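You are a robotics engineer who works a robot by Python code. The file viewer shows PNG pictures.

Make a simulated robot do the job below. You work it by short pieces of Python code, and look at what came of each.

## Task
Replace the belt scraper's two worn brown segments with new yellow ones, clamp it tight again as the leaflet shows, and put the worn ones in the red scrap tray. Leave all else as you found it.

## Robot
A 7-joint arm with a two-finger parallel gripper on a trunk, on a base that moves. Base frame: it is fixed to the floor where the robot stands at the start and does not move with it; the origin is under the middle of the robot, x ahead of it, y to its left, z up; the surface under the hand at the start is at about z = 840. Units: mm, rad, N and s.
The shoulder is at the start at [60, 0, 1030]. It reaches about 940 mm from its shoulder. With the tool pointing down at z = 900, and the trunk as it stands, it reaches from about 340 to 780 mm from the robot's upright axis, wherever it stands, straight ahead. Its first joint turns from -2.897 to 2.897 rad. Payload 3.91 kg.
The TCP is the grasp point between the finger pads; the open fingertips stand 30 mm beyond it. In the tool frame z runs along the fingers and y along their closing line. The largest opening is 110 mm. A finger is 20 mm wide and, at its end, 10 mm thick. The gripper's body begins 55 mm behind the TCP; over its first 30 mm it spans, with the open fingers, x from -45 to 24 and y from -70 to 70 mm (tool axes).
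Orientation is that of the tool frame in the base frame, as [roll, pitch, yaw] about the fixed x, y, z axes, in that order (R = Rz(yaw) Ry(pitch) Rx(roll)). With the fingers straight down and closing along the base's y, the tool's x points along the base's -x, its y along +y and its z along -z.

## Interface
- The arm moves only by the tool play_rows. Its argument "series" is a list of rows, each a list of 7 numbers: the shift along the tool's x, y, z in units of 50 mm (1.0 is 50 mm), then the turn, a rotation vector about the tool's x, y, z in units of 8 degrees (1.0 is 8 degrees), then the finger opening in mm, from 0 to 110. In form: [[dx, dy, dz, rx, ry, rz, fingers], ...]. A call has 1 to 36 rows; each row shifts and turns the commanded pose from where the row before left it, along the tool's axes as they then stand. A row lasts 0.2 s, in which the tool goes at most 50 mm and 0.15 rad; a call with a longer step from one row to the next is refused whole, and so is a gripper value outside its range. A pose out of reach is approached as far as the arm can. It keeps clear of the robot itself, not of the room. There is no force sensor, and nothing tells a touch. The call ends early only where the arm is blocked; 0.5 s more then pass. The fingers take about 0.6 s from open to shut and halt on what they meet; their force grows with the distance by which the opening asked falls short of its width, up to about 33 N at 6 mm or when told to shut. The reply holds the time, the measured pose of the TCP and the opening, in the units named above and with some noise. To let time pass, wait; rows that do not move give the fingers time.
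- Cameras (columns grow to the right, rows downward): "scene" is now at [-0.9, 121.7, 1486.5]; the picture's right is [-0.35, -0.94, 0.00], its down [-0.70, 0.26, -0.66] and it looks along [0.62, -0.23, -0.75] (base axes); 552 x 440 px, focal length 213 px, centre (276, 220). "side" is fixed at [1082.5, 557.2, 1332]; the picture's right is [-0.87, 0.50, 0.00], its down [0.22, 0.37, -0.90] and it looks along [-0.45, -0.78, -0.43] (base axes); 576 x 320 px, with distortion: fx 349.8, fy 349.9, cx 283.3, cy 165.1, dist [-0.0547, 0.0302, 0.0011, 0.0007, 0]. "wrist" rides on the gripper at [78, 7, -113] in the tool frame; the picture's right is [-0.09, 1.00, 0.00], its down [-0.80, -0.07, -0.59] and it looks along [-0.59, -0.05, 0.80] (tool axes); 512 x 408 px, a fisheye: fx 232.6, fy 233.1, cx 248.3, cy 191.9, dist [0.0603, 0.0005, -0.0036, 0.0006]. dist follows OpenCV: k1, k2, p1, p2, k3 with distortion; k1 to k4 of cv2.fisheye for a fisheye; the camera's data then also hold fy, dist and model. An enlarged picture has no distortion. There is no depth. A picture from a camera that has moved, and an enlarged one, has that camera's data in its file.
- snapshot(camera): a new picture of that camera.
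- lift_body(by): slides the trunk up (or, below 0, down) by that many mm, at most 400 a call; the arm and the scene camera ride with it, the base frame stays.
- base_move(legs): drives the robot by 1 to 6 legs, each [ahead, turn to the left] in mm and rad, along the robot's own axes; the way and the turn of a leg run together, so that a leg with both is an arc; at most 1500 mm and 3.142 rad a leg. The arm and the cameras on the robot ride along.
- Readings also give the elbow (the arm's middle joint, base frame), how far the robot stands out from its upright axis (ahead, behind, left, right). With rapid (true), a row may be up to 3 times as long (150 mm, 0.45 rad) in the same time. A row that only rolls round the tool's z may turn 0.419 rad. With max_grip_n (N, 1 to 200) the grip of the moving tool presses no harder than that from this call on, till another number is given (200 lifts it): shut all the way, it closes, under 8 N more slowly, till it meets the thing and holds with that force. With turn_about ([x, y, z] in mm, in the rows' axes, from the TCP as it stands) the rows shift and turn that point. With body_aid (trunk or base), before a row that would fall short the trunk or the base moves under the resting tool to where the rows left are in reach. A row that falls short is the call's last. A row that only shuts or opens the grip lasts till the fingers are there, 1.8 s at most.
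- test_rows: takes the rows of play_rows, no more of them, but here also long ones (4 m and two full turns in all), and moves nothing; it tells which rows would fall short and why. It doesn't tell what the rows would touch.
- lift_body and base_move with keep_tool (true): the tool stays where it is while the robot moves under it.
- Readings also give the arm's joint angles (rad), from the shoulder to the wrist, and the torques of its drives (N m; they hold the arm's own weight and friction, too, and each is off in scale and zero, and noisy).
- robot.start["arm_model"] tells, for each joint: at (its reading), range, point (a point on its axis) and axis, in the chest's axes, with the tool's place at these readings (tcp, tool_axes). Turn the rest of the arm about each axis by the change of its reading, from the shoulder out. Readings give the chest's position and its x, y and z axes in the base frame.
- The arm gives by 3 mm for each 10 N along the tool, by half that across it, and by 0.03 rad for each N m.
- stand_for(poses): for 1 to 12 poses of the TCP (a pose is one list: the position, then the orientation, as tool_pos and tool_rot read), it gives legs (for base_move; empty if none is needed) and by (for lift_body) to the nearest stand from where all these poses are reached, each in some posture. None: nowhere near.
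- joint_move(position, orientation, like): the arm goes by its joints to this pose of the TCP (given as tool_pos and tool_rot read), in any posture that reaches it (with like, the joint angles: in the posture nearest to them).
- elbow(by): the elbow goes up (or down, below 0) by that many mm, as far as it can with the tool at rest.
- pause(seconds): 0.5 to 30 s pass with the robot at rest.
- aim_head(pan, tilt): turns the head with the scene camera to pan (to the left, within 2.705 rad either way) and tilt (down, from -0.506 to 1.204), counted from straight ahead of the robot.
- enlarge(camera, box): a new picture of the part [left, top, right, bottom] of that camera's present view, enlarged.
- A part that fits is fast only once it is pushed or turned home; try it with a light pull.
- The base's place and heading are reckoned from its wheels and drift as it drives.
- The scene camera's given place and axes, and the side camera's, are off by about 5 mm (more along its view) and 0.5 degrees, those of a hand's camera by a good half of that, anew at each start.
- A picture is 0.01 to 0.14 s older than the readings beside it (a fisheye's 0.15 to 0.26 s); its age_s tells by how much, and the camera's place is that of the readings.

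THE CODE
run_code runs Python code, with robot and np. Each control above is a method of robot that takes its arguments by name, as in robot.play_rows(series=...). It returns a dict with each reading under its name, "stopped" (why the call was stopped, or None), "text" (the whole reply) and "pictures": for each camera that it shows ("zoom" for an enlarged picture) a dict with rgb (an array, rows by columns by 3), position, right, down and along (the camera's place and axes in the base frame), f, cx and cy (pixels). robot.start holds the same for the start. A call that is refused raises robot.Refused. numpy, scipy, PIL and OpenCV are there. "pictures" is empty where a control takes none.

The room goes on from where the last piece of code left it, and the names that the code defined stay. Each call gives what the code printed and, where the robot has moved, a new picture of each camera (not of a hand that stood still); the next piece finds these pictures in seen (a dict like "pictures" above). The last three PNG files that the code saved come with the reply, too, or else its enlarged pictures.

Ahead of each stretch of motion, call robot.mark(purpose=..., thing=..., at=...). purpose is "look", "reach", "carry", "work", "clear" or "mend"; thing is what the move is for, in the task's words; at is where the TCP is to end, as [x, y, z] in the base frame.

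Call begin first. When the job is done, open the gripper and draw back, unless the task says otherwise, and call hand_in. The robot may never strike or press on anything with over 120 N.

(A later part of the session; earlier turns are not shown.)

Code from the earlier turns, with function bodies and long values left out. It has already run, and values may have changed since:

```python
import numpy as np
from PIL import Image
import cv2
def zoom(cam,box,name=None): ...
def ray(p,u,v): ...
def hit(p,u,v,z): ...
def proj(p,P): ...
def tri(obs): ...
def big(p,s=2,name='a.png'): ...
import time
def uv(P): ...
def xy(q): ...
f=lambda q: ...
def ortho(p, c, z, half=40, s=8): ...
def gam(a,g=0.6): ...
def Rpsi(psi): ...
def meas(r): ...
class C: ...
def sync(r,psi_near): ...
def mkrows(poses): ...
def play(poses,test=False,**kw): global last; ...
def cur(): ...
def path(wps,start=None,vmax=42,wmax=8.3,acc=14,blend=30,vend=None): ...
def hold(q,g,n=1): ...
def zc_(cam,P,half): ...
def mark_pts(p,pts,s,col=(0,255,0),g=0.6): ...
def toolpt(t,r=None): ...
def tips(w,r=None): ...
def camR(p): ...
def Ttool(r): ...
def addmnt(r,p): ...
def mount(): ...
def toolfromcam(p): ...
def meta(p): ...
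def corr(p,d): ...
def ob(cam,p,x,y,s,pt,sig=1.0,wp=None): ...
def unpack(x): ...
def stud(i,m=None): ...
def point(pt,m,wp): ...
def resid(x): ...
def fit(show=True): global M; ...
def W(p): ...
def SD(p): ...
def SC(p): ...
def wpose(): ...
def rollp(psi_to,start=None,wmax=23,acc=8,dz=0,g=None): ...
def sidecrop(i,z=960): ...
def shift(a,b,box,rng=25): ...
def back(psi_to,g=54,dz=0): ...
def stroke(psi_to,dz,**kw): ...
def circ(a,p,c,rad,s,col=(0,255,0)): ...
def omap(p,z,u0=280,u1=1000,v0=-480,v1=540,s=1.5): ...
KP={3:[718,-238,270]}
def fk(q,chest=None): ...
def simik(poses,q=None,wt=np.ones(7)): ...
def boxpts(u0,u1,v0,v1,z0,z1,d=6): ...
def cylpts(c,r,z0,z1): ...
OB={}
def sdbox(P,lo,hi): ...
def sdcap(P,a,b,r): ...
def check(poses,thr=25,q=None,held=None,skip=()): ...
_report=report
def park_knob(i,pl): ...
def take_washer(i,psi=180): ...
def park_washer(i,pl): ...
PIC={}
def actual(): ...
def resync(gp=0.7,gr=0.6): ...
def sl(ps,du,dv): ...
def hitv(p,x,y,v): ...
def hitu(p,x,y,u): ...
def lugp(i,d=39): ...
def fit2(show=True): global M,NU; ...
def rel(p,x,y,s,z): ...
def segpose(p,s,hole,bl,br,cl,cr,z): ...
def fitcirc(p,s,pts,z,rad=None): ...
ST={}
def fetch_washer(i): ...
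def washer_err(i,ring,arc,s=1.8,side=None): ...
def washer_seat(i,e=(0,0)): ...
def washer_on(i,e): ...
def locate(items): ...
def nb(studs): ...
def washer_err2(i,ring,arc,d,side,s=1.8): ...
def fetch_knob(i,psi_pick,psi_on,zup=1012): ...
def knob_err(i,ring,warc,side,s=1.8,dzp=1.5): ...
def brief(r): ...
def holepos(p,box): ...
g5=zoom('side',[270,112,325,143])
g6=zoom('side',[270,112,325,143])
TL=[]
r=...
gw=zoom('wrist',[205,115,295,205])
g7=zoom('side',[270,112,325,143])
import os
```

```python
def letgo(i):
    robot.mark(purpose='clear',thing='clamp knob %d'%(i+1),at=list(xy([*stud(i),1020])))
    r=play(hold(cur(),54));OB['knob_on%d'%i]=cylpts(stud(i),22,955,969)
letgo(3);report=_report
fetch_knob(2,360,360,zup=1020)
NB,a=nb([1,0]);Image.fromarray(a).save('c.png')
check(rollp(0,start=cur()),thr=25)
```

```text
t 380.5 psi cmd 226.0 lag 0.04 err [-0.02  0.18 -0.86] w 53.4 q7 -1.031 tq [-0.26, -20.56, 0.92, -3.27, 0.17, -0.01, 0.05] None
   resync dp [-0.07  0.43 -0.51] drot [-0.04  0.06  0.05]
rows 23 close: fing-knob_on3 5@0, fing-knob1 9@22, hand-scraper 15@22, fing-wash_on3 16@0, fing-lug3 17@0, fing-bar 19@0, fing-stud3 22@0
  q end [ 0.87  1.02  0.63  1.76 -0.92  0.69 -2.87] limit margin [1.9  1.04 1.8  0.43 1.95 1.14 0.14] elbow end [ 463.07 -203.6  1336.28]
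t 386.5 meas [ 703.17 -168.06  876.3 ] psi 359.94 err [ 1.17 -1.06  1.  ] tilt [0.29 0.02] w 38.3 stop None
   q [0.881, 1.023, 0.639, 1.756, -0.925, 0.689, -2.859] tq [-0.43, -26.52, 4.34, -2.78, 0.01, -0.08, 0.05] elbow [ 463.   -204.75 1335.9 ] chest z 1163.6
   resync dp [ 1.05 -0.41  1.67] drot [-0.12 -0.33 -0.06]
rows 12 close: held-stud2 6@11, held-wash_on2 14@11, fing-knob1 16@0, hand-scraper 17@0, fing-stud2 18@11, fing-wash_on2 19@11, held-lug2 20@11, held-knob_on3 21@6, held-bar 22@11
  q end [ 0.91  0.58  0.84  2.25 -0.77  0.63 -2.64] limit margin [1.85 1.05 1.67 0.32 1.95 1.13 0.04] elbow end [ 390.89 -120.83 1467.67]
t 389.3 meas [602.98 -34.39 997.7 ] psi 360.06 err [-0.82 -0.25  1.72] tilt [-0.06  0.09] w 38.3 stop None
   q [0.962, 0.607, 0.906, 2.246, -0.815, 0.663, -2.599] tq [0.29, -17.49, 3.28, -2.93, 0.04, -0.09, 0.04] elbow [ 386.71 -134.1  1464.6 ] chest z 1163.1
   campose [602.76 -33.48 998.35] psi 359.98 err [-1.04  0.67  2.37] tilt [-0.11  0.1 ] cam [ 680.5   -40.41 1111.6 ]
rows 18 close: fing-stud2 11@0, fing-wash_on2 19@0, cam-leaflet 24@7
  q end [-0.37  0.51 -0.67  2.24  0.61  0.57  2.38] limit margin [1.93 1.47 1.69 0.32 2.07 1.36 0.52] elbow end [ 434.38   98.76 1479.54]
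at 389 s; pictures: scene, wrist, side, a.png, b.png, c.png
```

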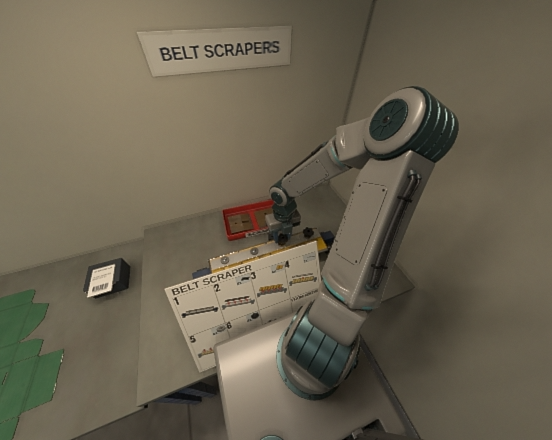

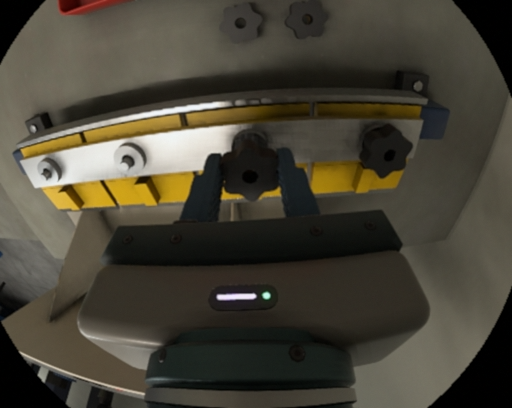

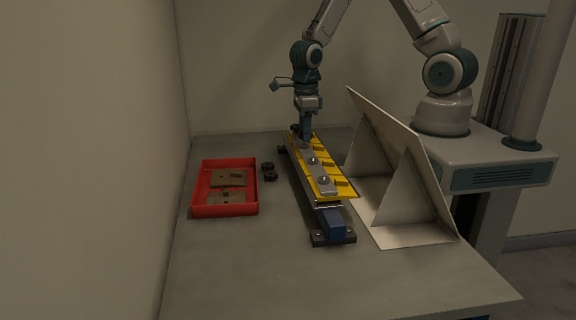

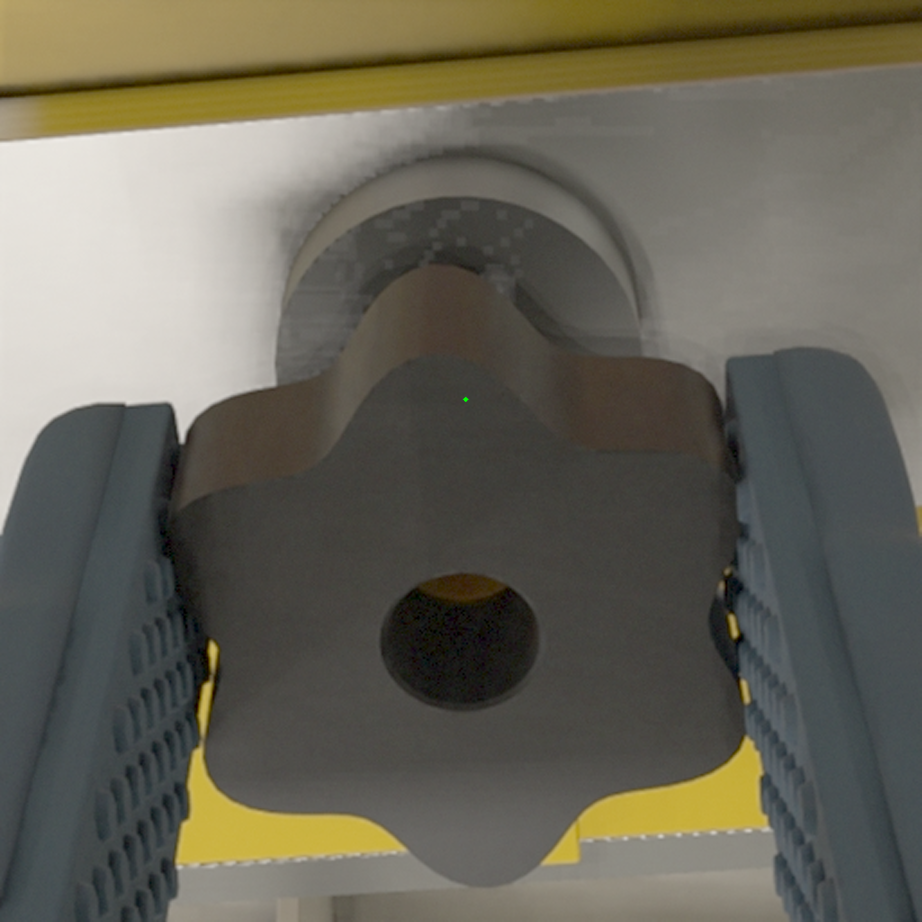

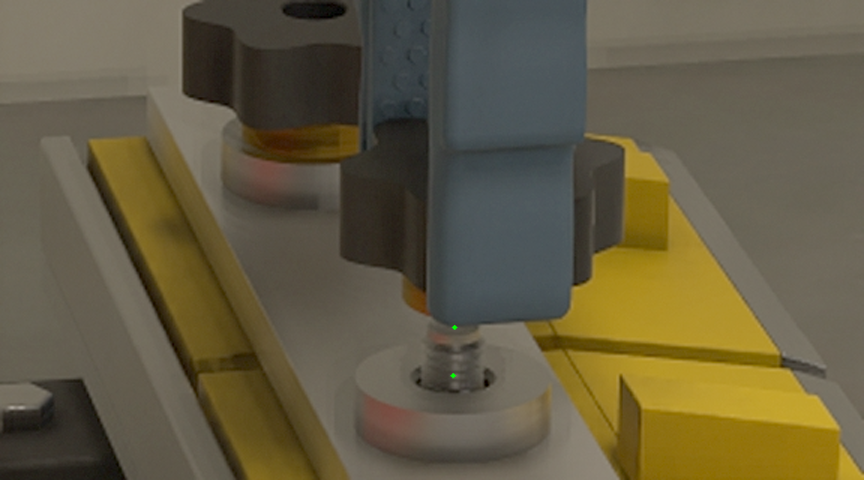

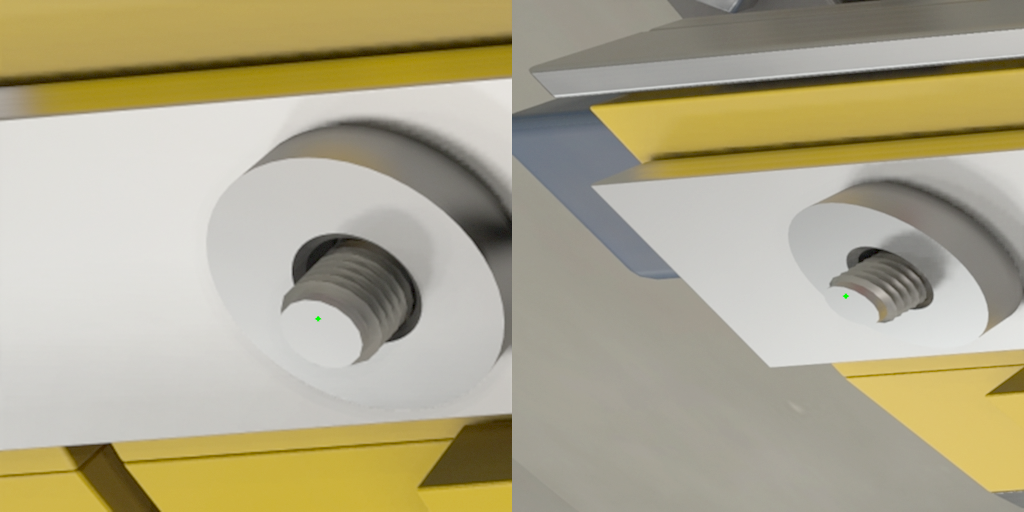

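```python
e,n,sn_,ex,ey=knob_err(2,[(380,642),(540,642),(460,572),(460,712)],[(277,370),(292,298),(350,228),(455,197),(565,228),(625,295),(641,345)],((340,624,200),(424,484,358)))
d=locate([(NB[0],321,333,1,1),(NB[1],852-512,304,1,0)]);print('pnp stud rel',stud(2)-(uv(toolfromcam(ST['w'])[0])+d)[:2],ST['zg'])
```

```text
knob [-3.34  0.17  5.72] washer [-0.99  0.02  5.  ] e [ 2.35 -0.15] tool 2.346078592315967 0.15477176297980194 along side normal: wrist 2.3189727547378793 side 3.551748871300514 reading [ 4.27 -0.37]
shift [ 1.89 -0.68  0.36] res [ 0.  0.  0. -0. -0. -0.]
pnp stud rel [-0.85  0.03] 876.9761200309206
at 389 s; pictures: none, as the robot has not moved
```

```python
def knob_start(i,e,xoff,turn=360):
    c=cur();ez=actual()[0][2]-c[2];t=[c[0]+e[0],c[1]+e[1]];zt=ST['zg']-840+952.2-ez
    r=play([[*t,c[2]-0.7,c[3],0],[*t,c[2]-2,c[3],0],[*t,(c[2]-2+zt)/2,c[3],0],[*t,zt,c[3],0]])
    g0=zc_('side',[*stud(i),962],24)
    robot.mark(purpose='work',thing='screw clamp knob %d down'%(i+1),at=list(xy([*stud(i),982])))
    a=np.radians(c[3]);kc=np.array(t)+xoff*np.array([np.cos(a),np.sin(a)])
    def orbit(ps): return [[*(kc-xoff*np.array([np.cos(np.radians(p[3])),np.sin(np.radians(p[3]))])),*p[2:]] for p in ps]
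    try: r=play(orbit(rollp(c[3]-turn,wmax=20,acc=6,dz=-1.5*turn/360)))
    except robot.Refused as x:
        print('refused',x);r=play(orbit(rollp(c[3]-turn,wmax=8.4,acc=6,dz=-1.5*turn/360)))
    g1=zc_('side',[*stud(i),962],24);ST['kc']=kc;ST['g']=g1
    Image.fromarray(np.hstack([mark_pts(SD(e_),[],1.5) for e_ in (g0,g1)])).save('a.png');return g0,g1
report=brief
g0,g1=knob_start(2,[3.2,-0.15],-3.3)
def sank(a,b,i,z):
    q=SD(a);x,y=proj(q,xy([stud(i)[0]+22,stud(i)[1],z]))[0];px=-(proj(q,xy([*stud(i),z+1]))-proj(q,xy([*stud(i),z])))[0,1]
    d=shift(a,b,(int(x-14),int(y-18),int(x+22),int(y+22)),14);print('sank %.2f'%(d[1]/px),d);return d[1]/px
sank(g0,g1,2,976)
```

```text
t 390.3 psi cmd 360.0 lag -0.06 err [-0.18  0.48  3.06] w 38.3 q7 -2.583 tq [-0.27, -14.42, 2.74, -2.22, -0.02, -0.11, 0.07] None
t 394.9 psi cmd 0.0 lag 0.52 err [ 0.54 -1.17  4.26] w 38.3 q7 2.318 tq [0.66, -14.66, -3.45, -2.37, -0.11, -0.17, 0.09] None
sank 1.37 [-1.05  5.2   0.9 ]
at 395 s; pictures: scene, wrist, side, a.png
```

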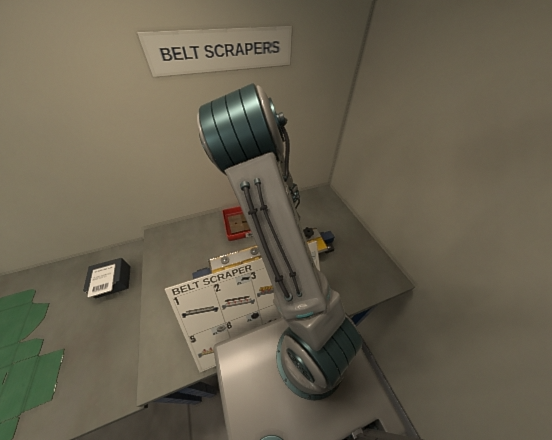

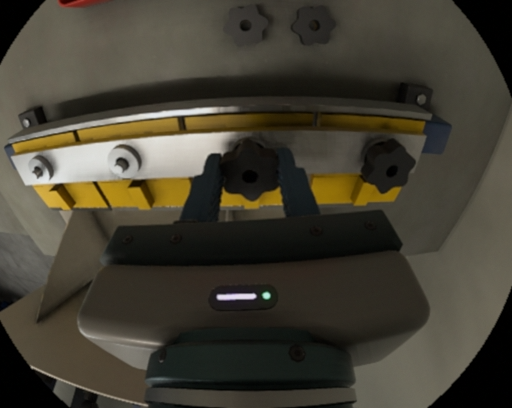

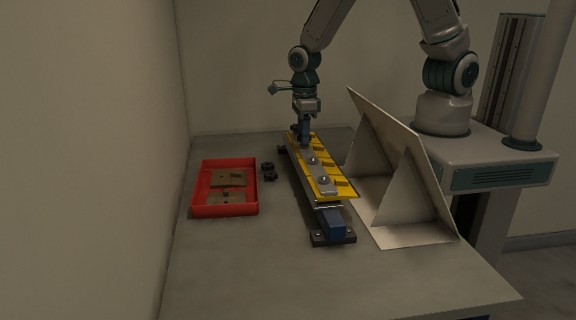

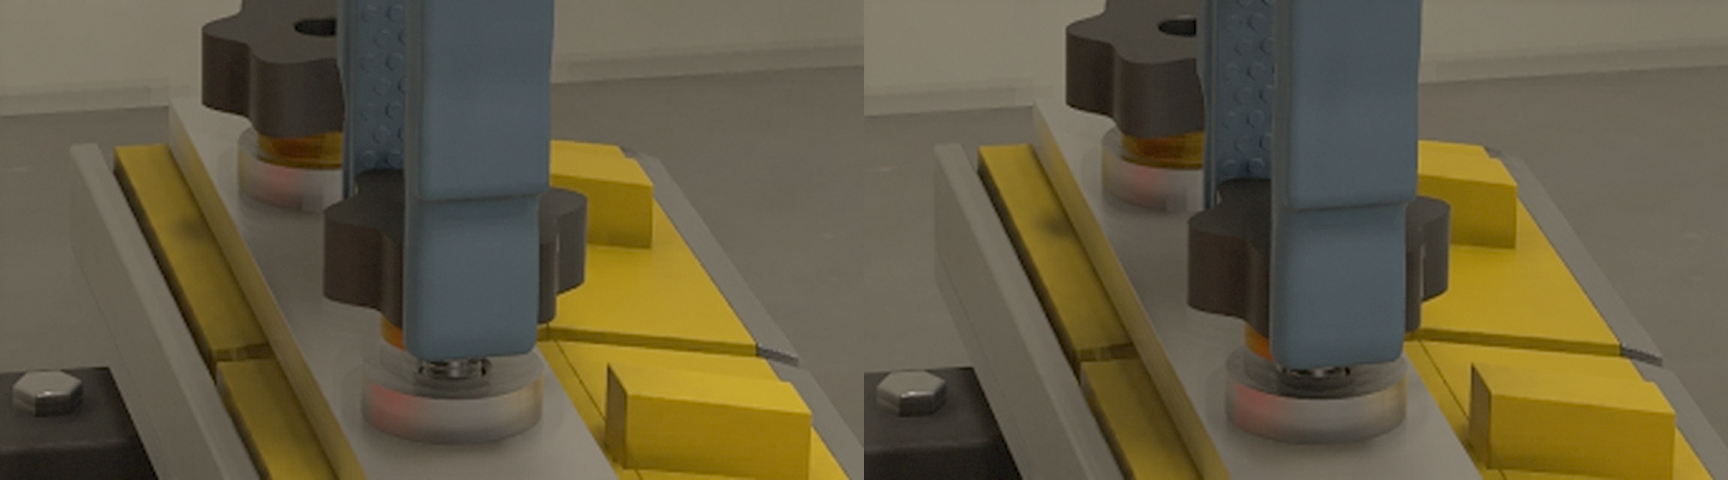

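```python
def knob_finish(i,top):
    c=cur();b=back(top);r=play(b[:1]+sl(b[1:],ST['kc'][0]-c[0],ST['kc'][1]-c[1]))
    for n in range(3):
        r=play(stroke(top-360,-1.5));g=zc_('side',[*stud(i),962],24);s=sank(ST['g'],g,i,974.5-1.5*n);ST['g']=g
        assert 1.1<s<1.9 and r['joint torques'][6]<0.6
        r=play(back(top))
    s=cur();s[4]=0
    r=play(hold(cur(),0)+rollp(top-96,start=s,wmax=14,acc=6,dz=-0.4))
    for n in range(8):
        if r['joint torques'][6]>0.9 or r['gripper_width']>39.3: break
        c=cur();r=play([[c[0],c[1],c[2],c[3]-d_,0] for d_ in ((6,12) if r['joint torques'][6]<0.7 else (4,))])
    gw=zoom('wrist',[205,115,295,205]);g7=zc_('side',[*stud(i),962],24)
    Image.fromarray(np.hstack([mark_pts(SD(g7),[],1.6),mark_pts(W(gw),[],1)])).save('a.png')
knob_finish(2,360)
```

```text
t 399.2 psi cmd 360.0 lag 0.17 err [-0.86 -0.58  1.56] w 54.4 q7 -2.559 tq [0.38, -18.11, 3.86, -2.95, 0.09, 0.02, 0.12] None
t 403.4 psi cmd 0.0 lag -0.17 err [-1.34 -0.44  0.66] w 38.4 q7 2.313 tq [0.67, -17.59, -3.61, -3.27, -0.13, -0.22, 0.08] None
sank 3.08 [-0.33 11.66  0.82]
Traceback (most recent call last):
  File "code80", line 15, in <module>
    knob_finish(2,360)
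    ~~~~~~~~~~~^^^^^^^
  File "code80", line 6, in knob_finish
    assert 1.1<s<1.9 and r['joint torques'][6]<0.6
           ^^^^^^^^^^^^^^^^^^^^^^^^^^^^^^^^^^^^^^^
AssertionError
at 403 s; pictures: scene, wrist, side, 523_zoom.png
```

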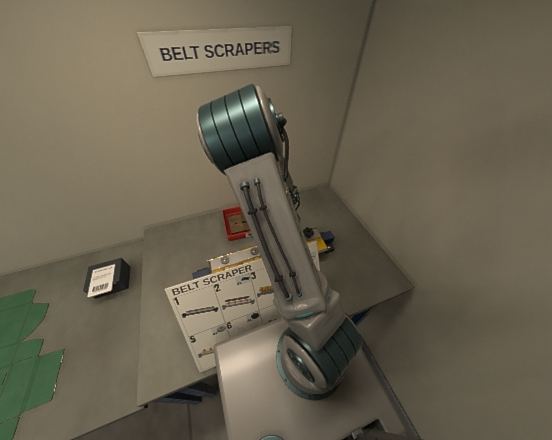

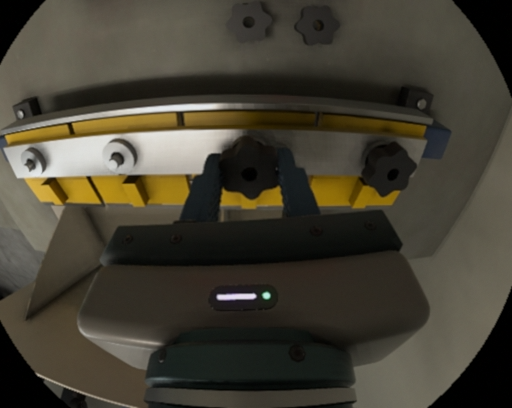

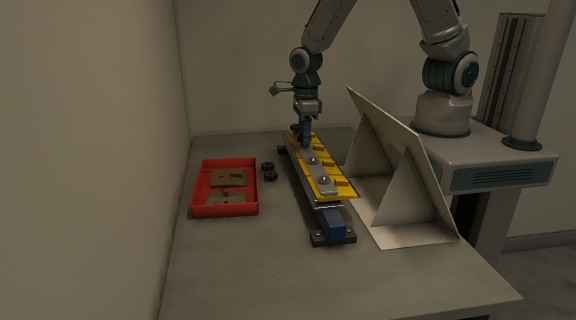

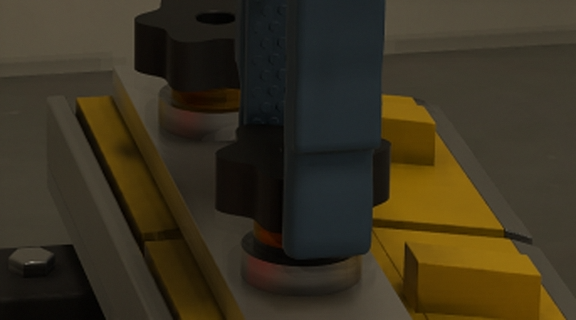

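```python
def sank(a,b,i,z):
    q=SD(a);x,y=proj(q,xy([stud(i)[0]+22,stud(i)[1],z-14]))[0];px=-(proj(q,xy([*stud(i),z+1]))-proj(q,xy([*stud(i),z])))[0,1]
    d=shift(a,b,(int(x-8),int(y-14),int(x+20),int(y+14)),10);print('sank %.2f'%(d[1]/px),d);return d[1]/px
print(sank(g0,g1,2,976),sank(g1,ST['g'],2,974.5))
Image.fromarray(np.hstack([mark_pts(SD(e_),[],2)[150:640,350:850] for e_ in (g0,g1,ST['g'])])).save('a.png')
```

```text
sank 1.62 [0.13 6.15 0.99]
sank 1.46 [0.06 5.55 0.99]
1.6206811029402497 1.4640853549364379
at 403 s; pictures: a.png
```

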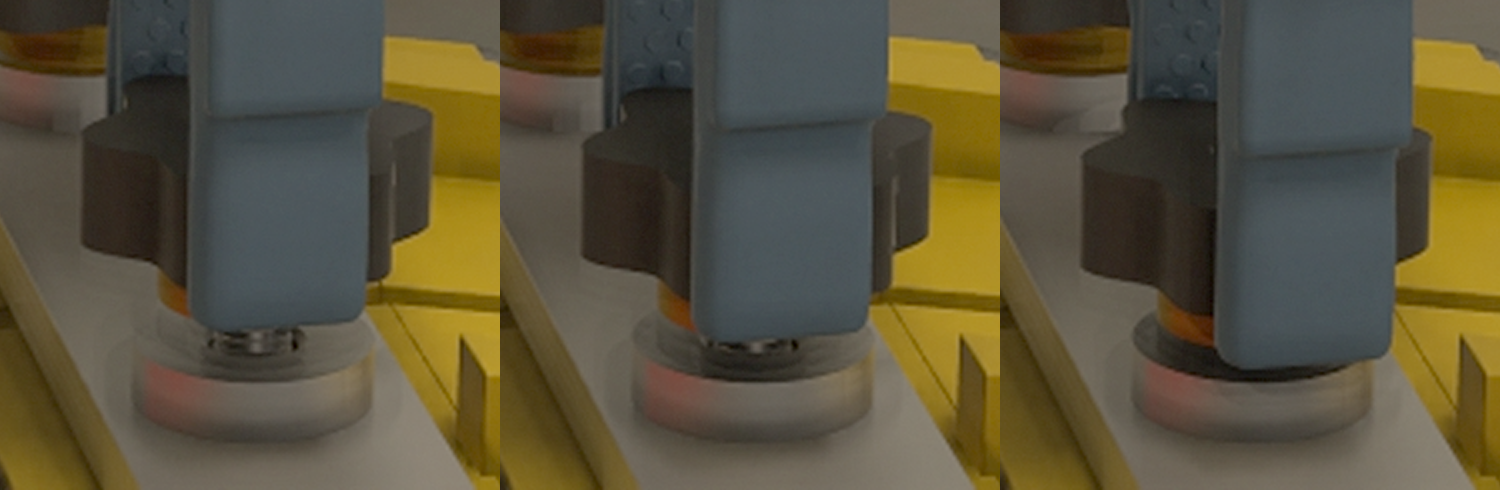

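```python
def knob_finish(i,top,n0=0):
    c=cur();b=back(top);r=play(b[:1]+sl(b[1:],ST['kc'][0]-c[0],ST['kc'][1]-c[1]))
    for n in range(n0,3):
        r=play(stroke(top-360,-1.5));g=zc_('side',[*stud(i),962],24);s=sank(ST['g'],g,i,974.5-1.5*n);ST['g']=g
        assert 1.1<s<1.9 and r['joint torques'][6]<0.6
        r=play(back(top))
    s=cur();s[4]=0
    r=play(hold(cur(),0)+rollp(top-96,start=s,wmax=14,acc=6,dz=-0.4))
    for n in range(8):
        if r['joint torques'][6]>0.9 or r['gripper_width']>39.3: break
        c=cur();r=play([[c[0],c[1],c[2],c[3]-d_,0] for d_ in ((6,12) if r['joint torques'][6]<0.7 else (4,))])
    gw=zoom('wrist',[205,115,295,205]);g7=zc_('side',[*stud(i),962],24)
    Image.fromarray(np.hstack([mark_pts(SD(g7),[],1.6),mark_pts(W(gw),[],1)])).save('a.png')
ST['kc']=ST['kc']+np.array([0.4,0])
knob_finish(2,360,1)
```

```text
t 407.6 psi cmd 360.0 lag 0.52 err [ 0.25 -1.19  0.66] w 54.5 q7 -2.562 tq [-0.07, -17.91, 3.36, -2.71, 0.11, -0.08, 0.13] None
t 411.9 psi cmd 0.0 lag 0.06 err [-0.69  0.17  1.06] w 38.5 q7 2.3 tq [-0.05, -17.8, -3.49, -3.19, 0.3, -0.17, 0.16] None
sank 1.36 [-0.65  5.13  0.99]
t 416.2 psi cmd 360.0 lag 0.40 err [-0.45 -1.88  0.46] w 54.6 q7 -2.555 tq [-0.13, -17.16, 3.41, -2.89, 0.17, -0.09, 0.07] None
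t 420.4 psi cmd 0.0 lag 0.17 err [-0.17 -0.92  0.96] w 38.3 q7 2.293 tq [0.58, -16.88, -4.22, -2.87, -0.21, -0.27, 0.22] None
sank 1.58 [0.17 5.97 0.99]
t 424.7 psi cmd 360.0 lag 0.17 err [ 0.25 -1.19  0.96] w 54.2 q7 -2.548 tq [0.48, -17.1, 3.23, -3.14, 0.02, 0.02, 0.06] None
t 427.3 psi cmd 264.0 lag 0.55 err [ 0.37 -0.93  1.06] w 38.4 q7 -1.236 tq [0.89, -18.25, -0.17, -2.56, 0.49, 0.26, 0.64] None
t 428.0 psi cmd 252.0 lag 0.86 err [ 0.27 -0.96  0.96] w 38.4 q7 -1.079 tq [1.32, -18.78, -0.44, -3.09, 0.55, 0.18, 0.67] None
t 428.7 psi cmd 240.0 lag 0.94 err [ 0.27 -0.96  0.96] w 38.4 q7 -0.92 tq [1.18, -18.55, -0.48, -3.1, 0.65, 0.32, 0.75] None
t 429.2 psi cmd 236.0 lag 1.10 err [ 0.27 -0.96  0.96] w 38.4 q7 -0.871 tq [1.53, -18.46, -0.89, -3.19, 0.56, 0.11, 0.89] None
t 429.7 psi cmd 232.0 lag 1.66 err [ 0.27 -0.96  0.96] w 38.4 q7 -0.824 tq [1.22, -18.51, -0.92, -2.94, 0.65, 0.08, 0.79] None
t 430.2 psi cmd 228.0 lag 1.37 err [ 0.24 -0.87  0.96] w 38.4 q7 -0.768 tq [0.89, -17.82, -1.01, -2.13, 0.72, 0.53, 0.87] None
t 430.8 psi cmd 224.0 lag 1.58 err [ 0.12 -1.13  0.96] w 38.3 q7 -0.716 tq [1.3, -18.71, -1.11, -2.89, 0.82, 0.21, 1.26] None
at 431 s; pictures: scene, wrist, side, a.png
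```

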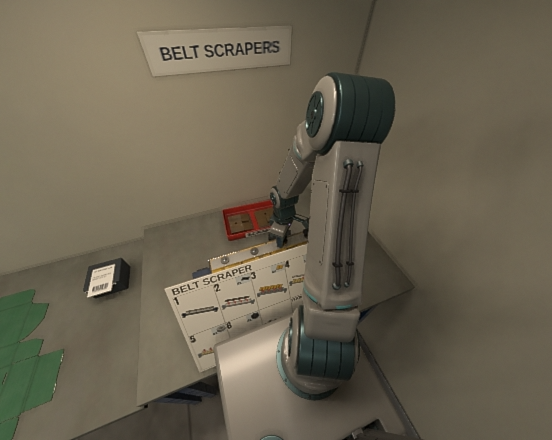

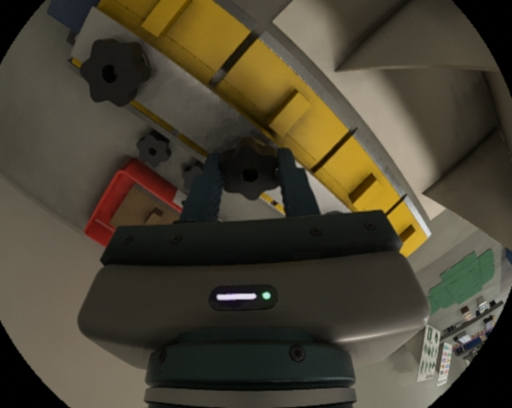

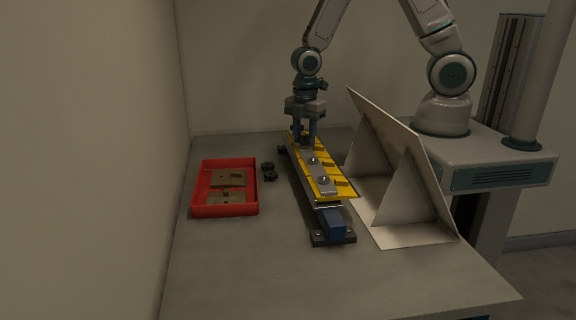

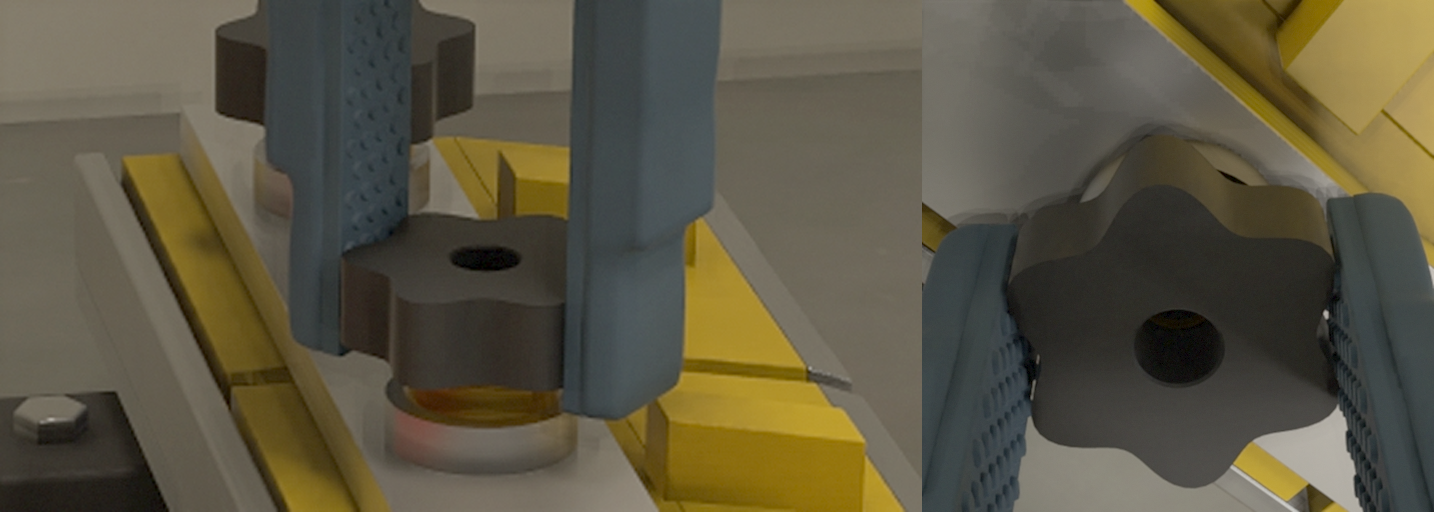

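```python
for n,(x,y) in (('k2',(281,314)),('k1',(280,311)),('k0',(280,309))): print(n,uv(hit(W(PIC[n]),x/1.2,y/1.2,862)),rel(PIC[n],x,y,1.2,uv(toolfromcam(PIC[n])[0])[2]-12.3))
sk=zc_('side',[704,-66,862],20);print(KP)
def darkc(p,P,z,r_=7):
    x,y=proj(p,xy([P[0],P[1],z]))[0];return x,y
Image.fromarray(mark_pts(SD(sk),[[*KP[1][:2],862],[*KP[0][:2],862]],2)).save('d.png')
letgo(2);report=_report
```

```text
k2 [ 699.64 -166.34  862.  ] [ -0.16  -0.01 -12.3 ]
k1 [ 705.62 -100.87  862.  ] [  0.61  -0.1  -12.3 ]
k0 [704.36 -33.06 862.  ] [  0.96  -0.28 -12.3 ]
{3: [718.4, -237.6, 270], 2: [702, -167, 180], 1: [705, -99.5, 338], 0: [np.float64(703.0461004720161), np.float64(-33.11548152298292), 338]}
t 431.4 psi cmd 224.0 lag 0.04 err [-0.72 -0.59  1.06] w 53.3 q7 -0.695 tq [-0.38, -17.89, 0.55, -3.23, 0.17, -0.01, 0.14] None
at 431 s; pictures: scene, wrist, side, d.png
```

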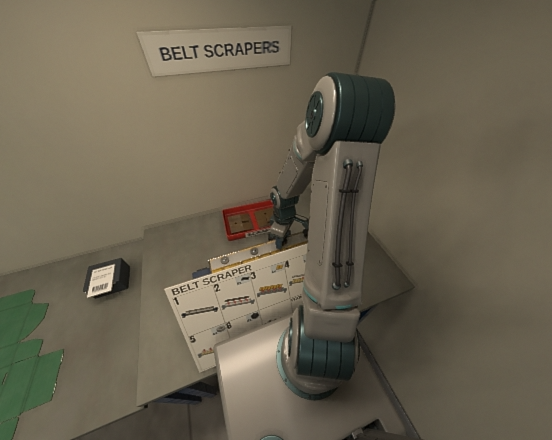

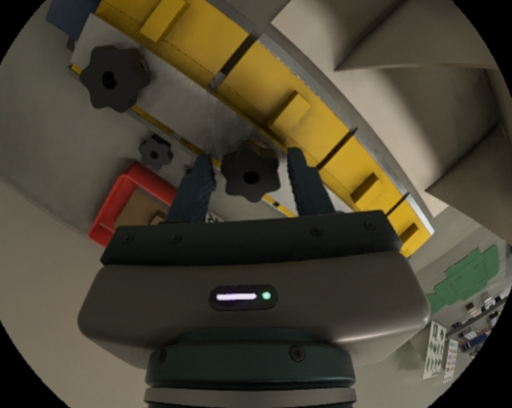

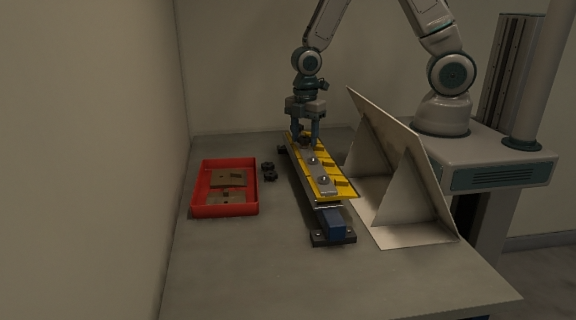

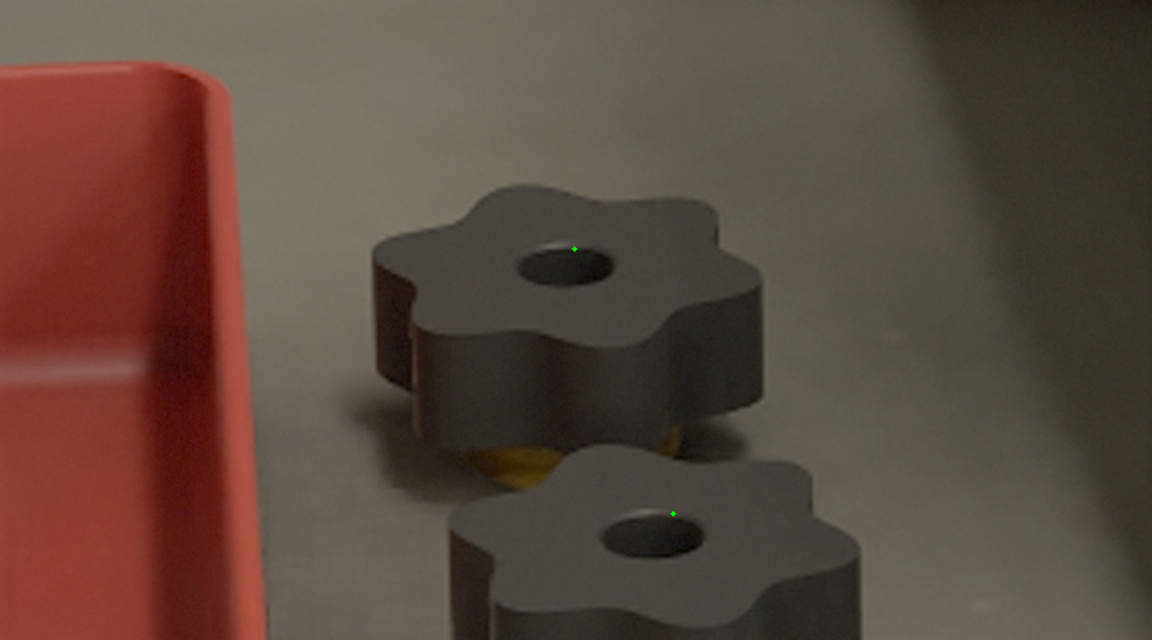

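```python
KP[1]=[705.6,-100.4,338];KP[0]=[704.6,-33,338]
fetch_knob(1,338,360,zup=1020)
check(rollp(0,start=cur()),thr=25)
```

```text
resync dp [-0.99 -0.39  1.07] drot [ 0.04 -0.02 -0.02]
rows 21 close: fing-knob_on2 5@0, fing-knob0 9@20, fing-tray 14@19, hand-scraper 15@20, fing-wash_on2 16@0, fing-lug2 16@0, fing-bar 18@0, fing-stud2 22@0
  q end [ 0.73  0.97  0.58  1.83 -0.89  0.62 -2.35] limit margin [2.03 1.09 1.84 0.32 1.98 1.19 0.63] elbow end [ 489.86 -161.54 1351.73]
t 436.5 meas [ 706.02 -101.76  874.5 ] psi 338.06 err [ 0.42 -1.36 -0.8 ] tilt [-0.09 -0.06] w 38.6 stop None
   q [0.73, 0.979, 0.581, 1.827, -0.897, 0.623, -2.344] tq [-0.52, -25.71, 3.78, -2.88, 0.02, -0.09, 0.08] elbow [ 489.45 -163.57 1351.2 ] chest z 1164.2
   resync dp [ 0.13 -0.81 -1.09] drot [ 0.    0.11 -0.  ]
rows 13 close: held-stud1 3@12, held-wash_on1 11@12, held-tray 12@0, held-knob_on2 14@7, fing-knob0 16@0, hand-scraper 16@0, fing-stud1 16@12, fing-tray 16@0, fing-wash_on1 17@12, held-lug1 17@12, held-bar 19@12, held-knob0 21@0, fing-knob_on2 22@7, fing-bar 24@12
  q end [ 0.65  0.59  0.87  2.27 -0.81  0.63 -2.31] limit margin [1.99 1.09 1.63 0.3  1.97 1.18 0.48] elbow end [ 431.84  -73.86 1465.85]
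t 439.4 meas [604.3   76.82 993.2 ] psi 359.89 err [-0.07  0.53 -0.  ] tilt [-0.17 -0.02] w 38.6 stop None
   q [0.656, 0.599, 0.885, 2.262, -0.812, 0.644, -2.304] tq [0.08, -17.0, 2.65, -3.08, 0.01, -0.13, 0.09] elbow [ 432.82  -75.85 1464.9 ] chest z 1162.3
   campose [603.99  76.72 992.43] psi 359.81 err [-0.39  0.43 -0.77] tilt [-0.1  -0.01] cam [ 681.67   69.78 1105.7 ]
rows 18 close: fing-stud1 8@0, fing-wash_on1 16@0, cam-leaflet 24@7, fing-bar 24@0, fing-lug1 25@6
  q end [-0.68  0.51 -0.69  2.26  0.63  0.56  2.64] limit margin [2.18 1.48 1.71 0.3  2.08 1.38 0.36] elbow end [ 408.04  158.15 1478.77]
at 439 s; pictures: scene, wrist, side, a.png, b.png
```

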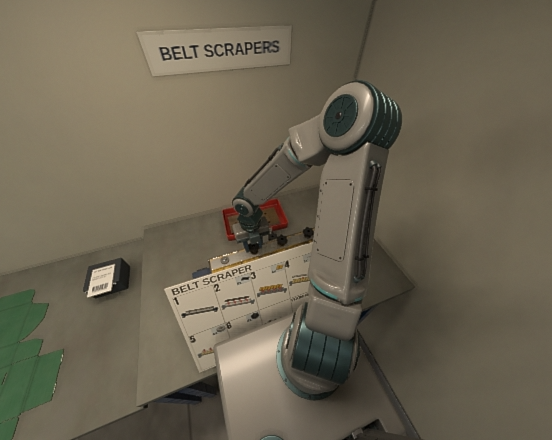

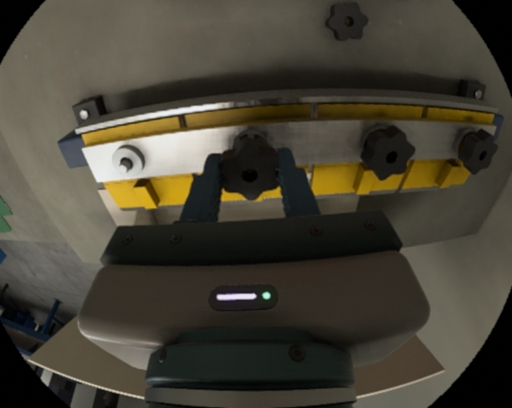

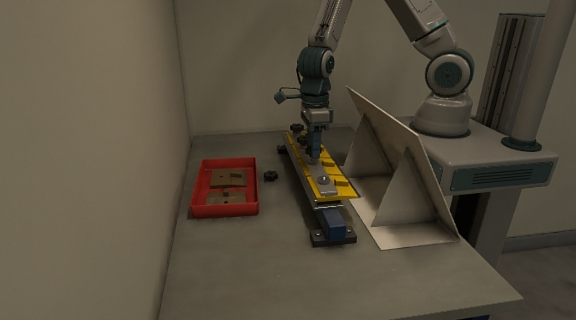

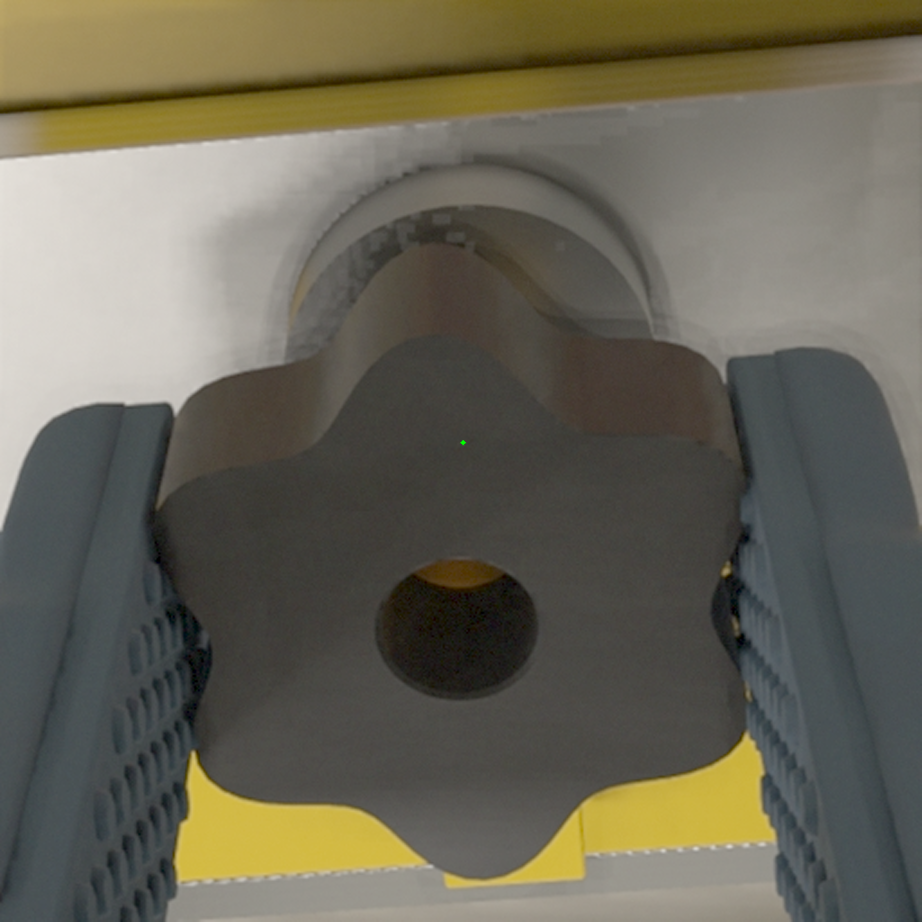

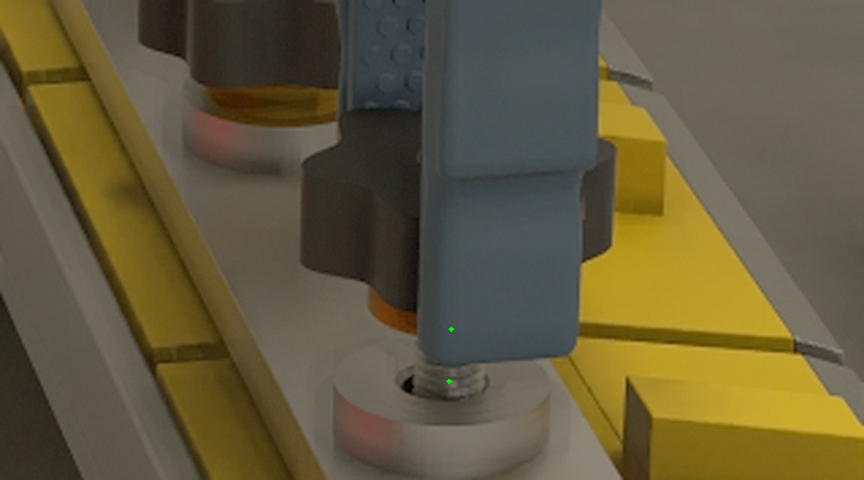

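```python
e,n,sn_,ex,ey=knob_err(1,[(376,628),(539,628),(458,556),(458,699)],[(286,355),(300,305),(360,237),(465,205),(575,236),(635,298),(651,335)],((301,614,205),(413,486,378)))
ev=-0.7;eu=(sn_-n[1]*ev)/n[0];print(eu,ev)
report=brief
g0,g1=knob_start(1,[eu,ev],-0.6)
sank(g0,g1,1,976)
```

```text
knob [-0.38  0.1   5.67] washer [ 0.29 -0.99  5.  ] e [ 0.67 -1.09] tool 0.6669481638928667 1.086998138103641 along side normal: wrist 0.9244176219510777 side 0.09558919919347189 reading [ 0.6  -0.57]
-0.0876631454765364 -0.7
t 440.4 psi cmd 360.0 lag -0.17 err [1.43 0.58 0.92] w 38.6 q7 -2.292 tq [-0.56, -15.58, 2.73, -2.76, 0.07, -0.13, 0.1] None
t 445.0 psi cmd 0.0 lag -0.46 err [1.19 0.07 2.22] w 38.6 q7 2.588 tq [-0.06, -16.12, -2.77, -3.02, 0.29, 0.01, 0.06] None
sank 1.61 [0.16 6.64 0.99]
at 445 s; pictures: scene, wrist, side, a.png
```

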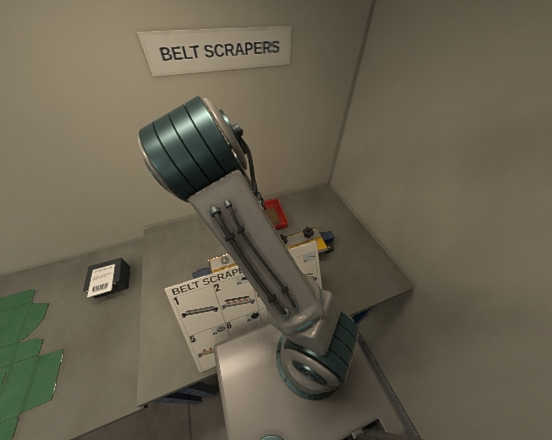

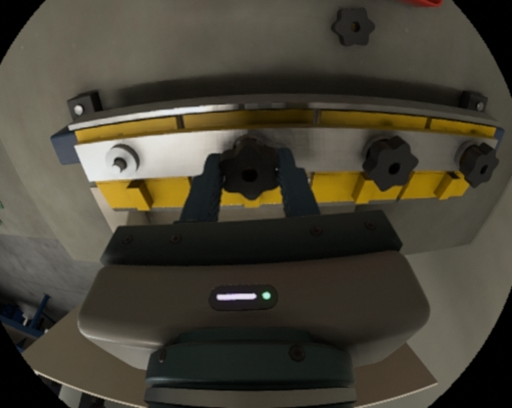

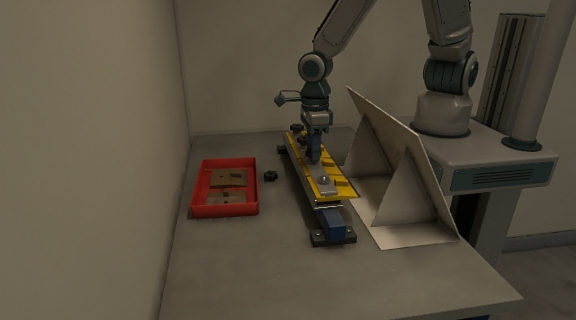

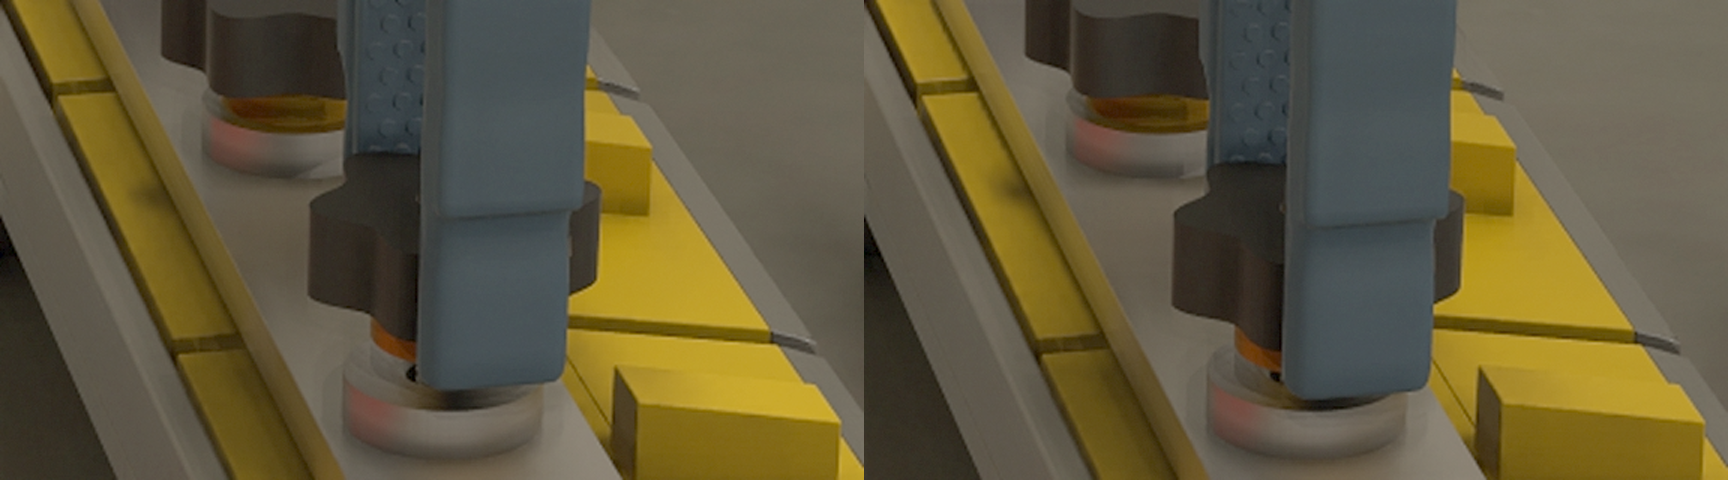

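```python
def knob_finish(i,top,n0=0):
    c=cur();b=back(top);r=play(b[:1]+sl(b[1:],ST['kc'][0]-c[0],ST['kc'][1]-c[1]))
    for n in range(n0,3):
        r=play(stroke(top-360,-1.5));g=zc_('side',[*stud(i),962],24);s=sank(ST['g'],g,i,974.5-1.5*n);ST['g']=g
        assert 1.1<s<1.9 and r['joint torques'][6]<0.6
        r=play(back(top))
    s=cur();s[4]=0
    r=play(hold(cur(),0)+rollp(top-114,start=s,wmax=14,acc=6,dz=-0.45))
    for n in range(7):
        if r['joint torques'][6]>1.05 or r['gripper_width']>39.3: break
        c=cur();r=play([[c[0],c[1],c[2],c[3]-d_,0] for d_ in (4,8)])
    gw=zoom('wrist',[205,115,295,205]);g7=zc_('side',[*stud(i),962],24)
    Image.fromarray(np.hstack([mark_pts(SD(g7),[],1.6),mark_pts(W(gw),[],1)])).save('a.png')
ST['kc']=ST['kc']+np.array([0.3,0])
knob_finish(1,360)
```

```text
t 449.4 psi cmd 360.0 lag 0.23 err [1.26 0.41 1.12] w 54.6 q7 -2.281 tq [0.27, -17.19, 3.53, -2.67, 0.09, -0.05, 0.02] None
t 453.6 psi cmd 0.0 lag -0.34 err [ 1.28 -1.08  0.92] w 38.3 q7 2.574 tq [-0.42, -17.71, -3.31, -3.4, 0.31, -0.1, 0.02] None
sank 1.52 [-0.27  6.26  0.99]
t 457.9 psi cmd 360.0 lag 0.11 err [ 1.26 -1.3   0.42] w 54.3 q7 -2.286 tq [0.55, -17.16, 3.32, -2.51, 0.15, -0.1, 0.04] None
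t 462.1 psi cmd 0.0 lag -0.23 err [ 0.67 -0.03  0.92] w 38.5 q7 2.557 tq [-0.22, -17.38, -3.01, -3.46, 0.28, 0.01, 0.11] None
sank 1.50 [-0.2   6.14  0.99]
t 466.5 psi cmd 360.0 lag -0.06 err [0.42 0.09 0.72] w 54.0 q7 -2.257 tq [0.06, -17.1, 3.26, -2.74, 0.01, 0.02, 0.11] None
t 470.7 psi cmd 0.0 lag -0.17 err [-0.44  0.09 -0.98] w 38.2 q7 2.559 tq [-0.05, -17.57, -3.15, -3.28, 0.3, 0.06, 0.16] None
sank 1.51 [-0.2   6.2   0.99]
t 474.9 psi cmd 360.0 lag -0.17 err [-0.02 -0.18  0.82] w 54.4 q7 -2.243 tq [-0.24, -17.21, 3.54, -2.5, 0.08, -0.03, 0.06] None
t 477.7 psi cmd 246.0 lag 0.61 err [-0.59 -0.07  0.97] w 38.4 q7 -0.7 tq [-0.69, -18.61, 1.86, -3.41, 1.08, -0.38, 0.68] None
t 478.4 psi cmd 238.0 lag 1.05 err [-0.62  0.02  0.87] w 38.4 q7 -0.6 tq [-0.6, -18.53, 1.32, -2.99, 1.1, -0.41, 0.76] None
t 479.1 psi cmd 230.0 lag 0.91 err [-0.62  0.02  0.87] w 38.5 q7 -0.494 tq [-0.48, -19.03, 0.89, -3.72, 1.08, -0.63, 0.74] None
t 479.8 psi cmd 222.0 lag 0.95 err [-0.66  0.11  0.87] w 38.5 q7 -0.391 tq [-0.79, -18.59, 1.27, -3.38, 1.31, -0.22, 0.85] None
t 480.6 psi cmd 214.0 lag 1.79 err [-0.27 -0.06  1.27] w 38.7 q7 -0.295 tq [0.05, -18.74, 0.47, -3.27, 1.24, -0.35, 1.14] None
at 481 s; pictures: scene, wrist, side, a.png
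```

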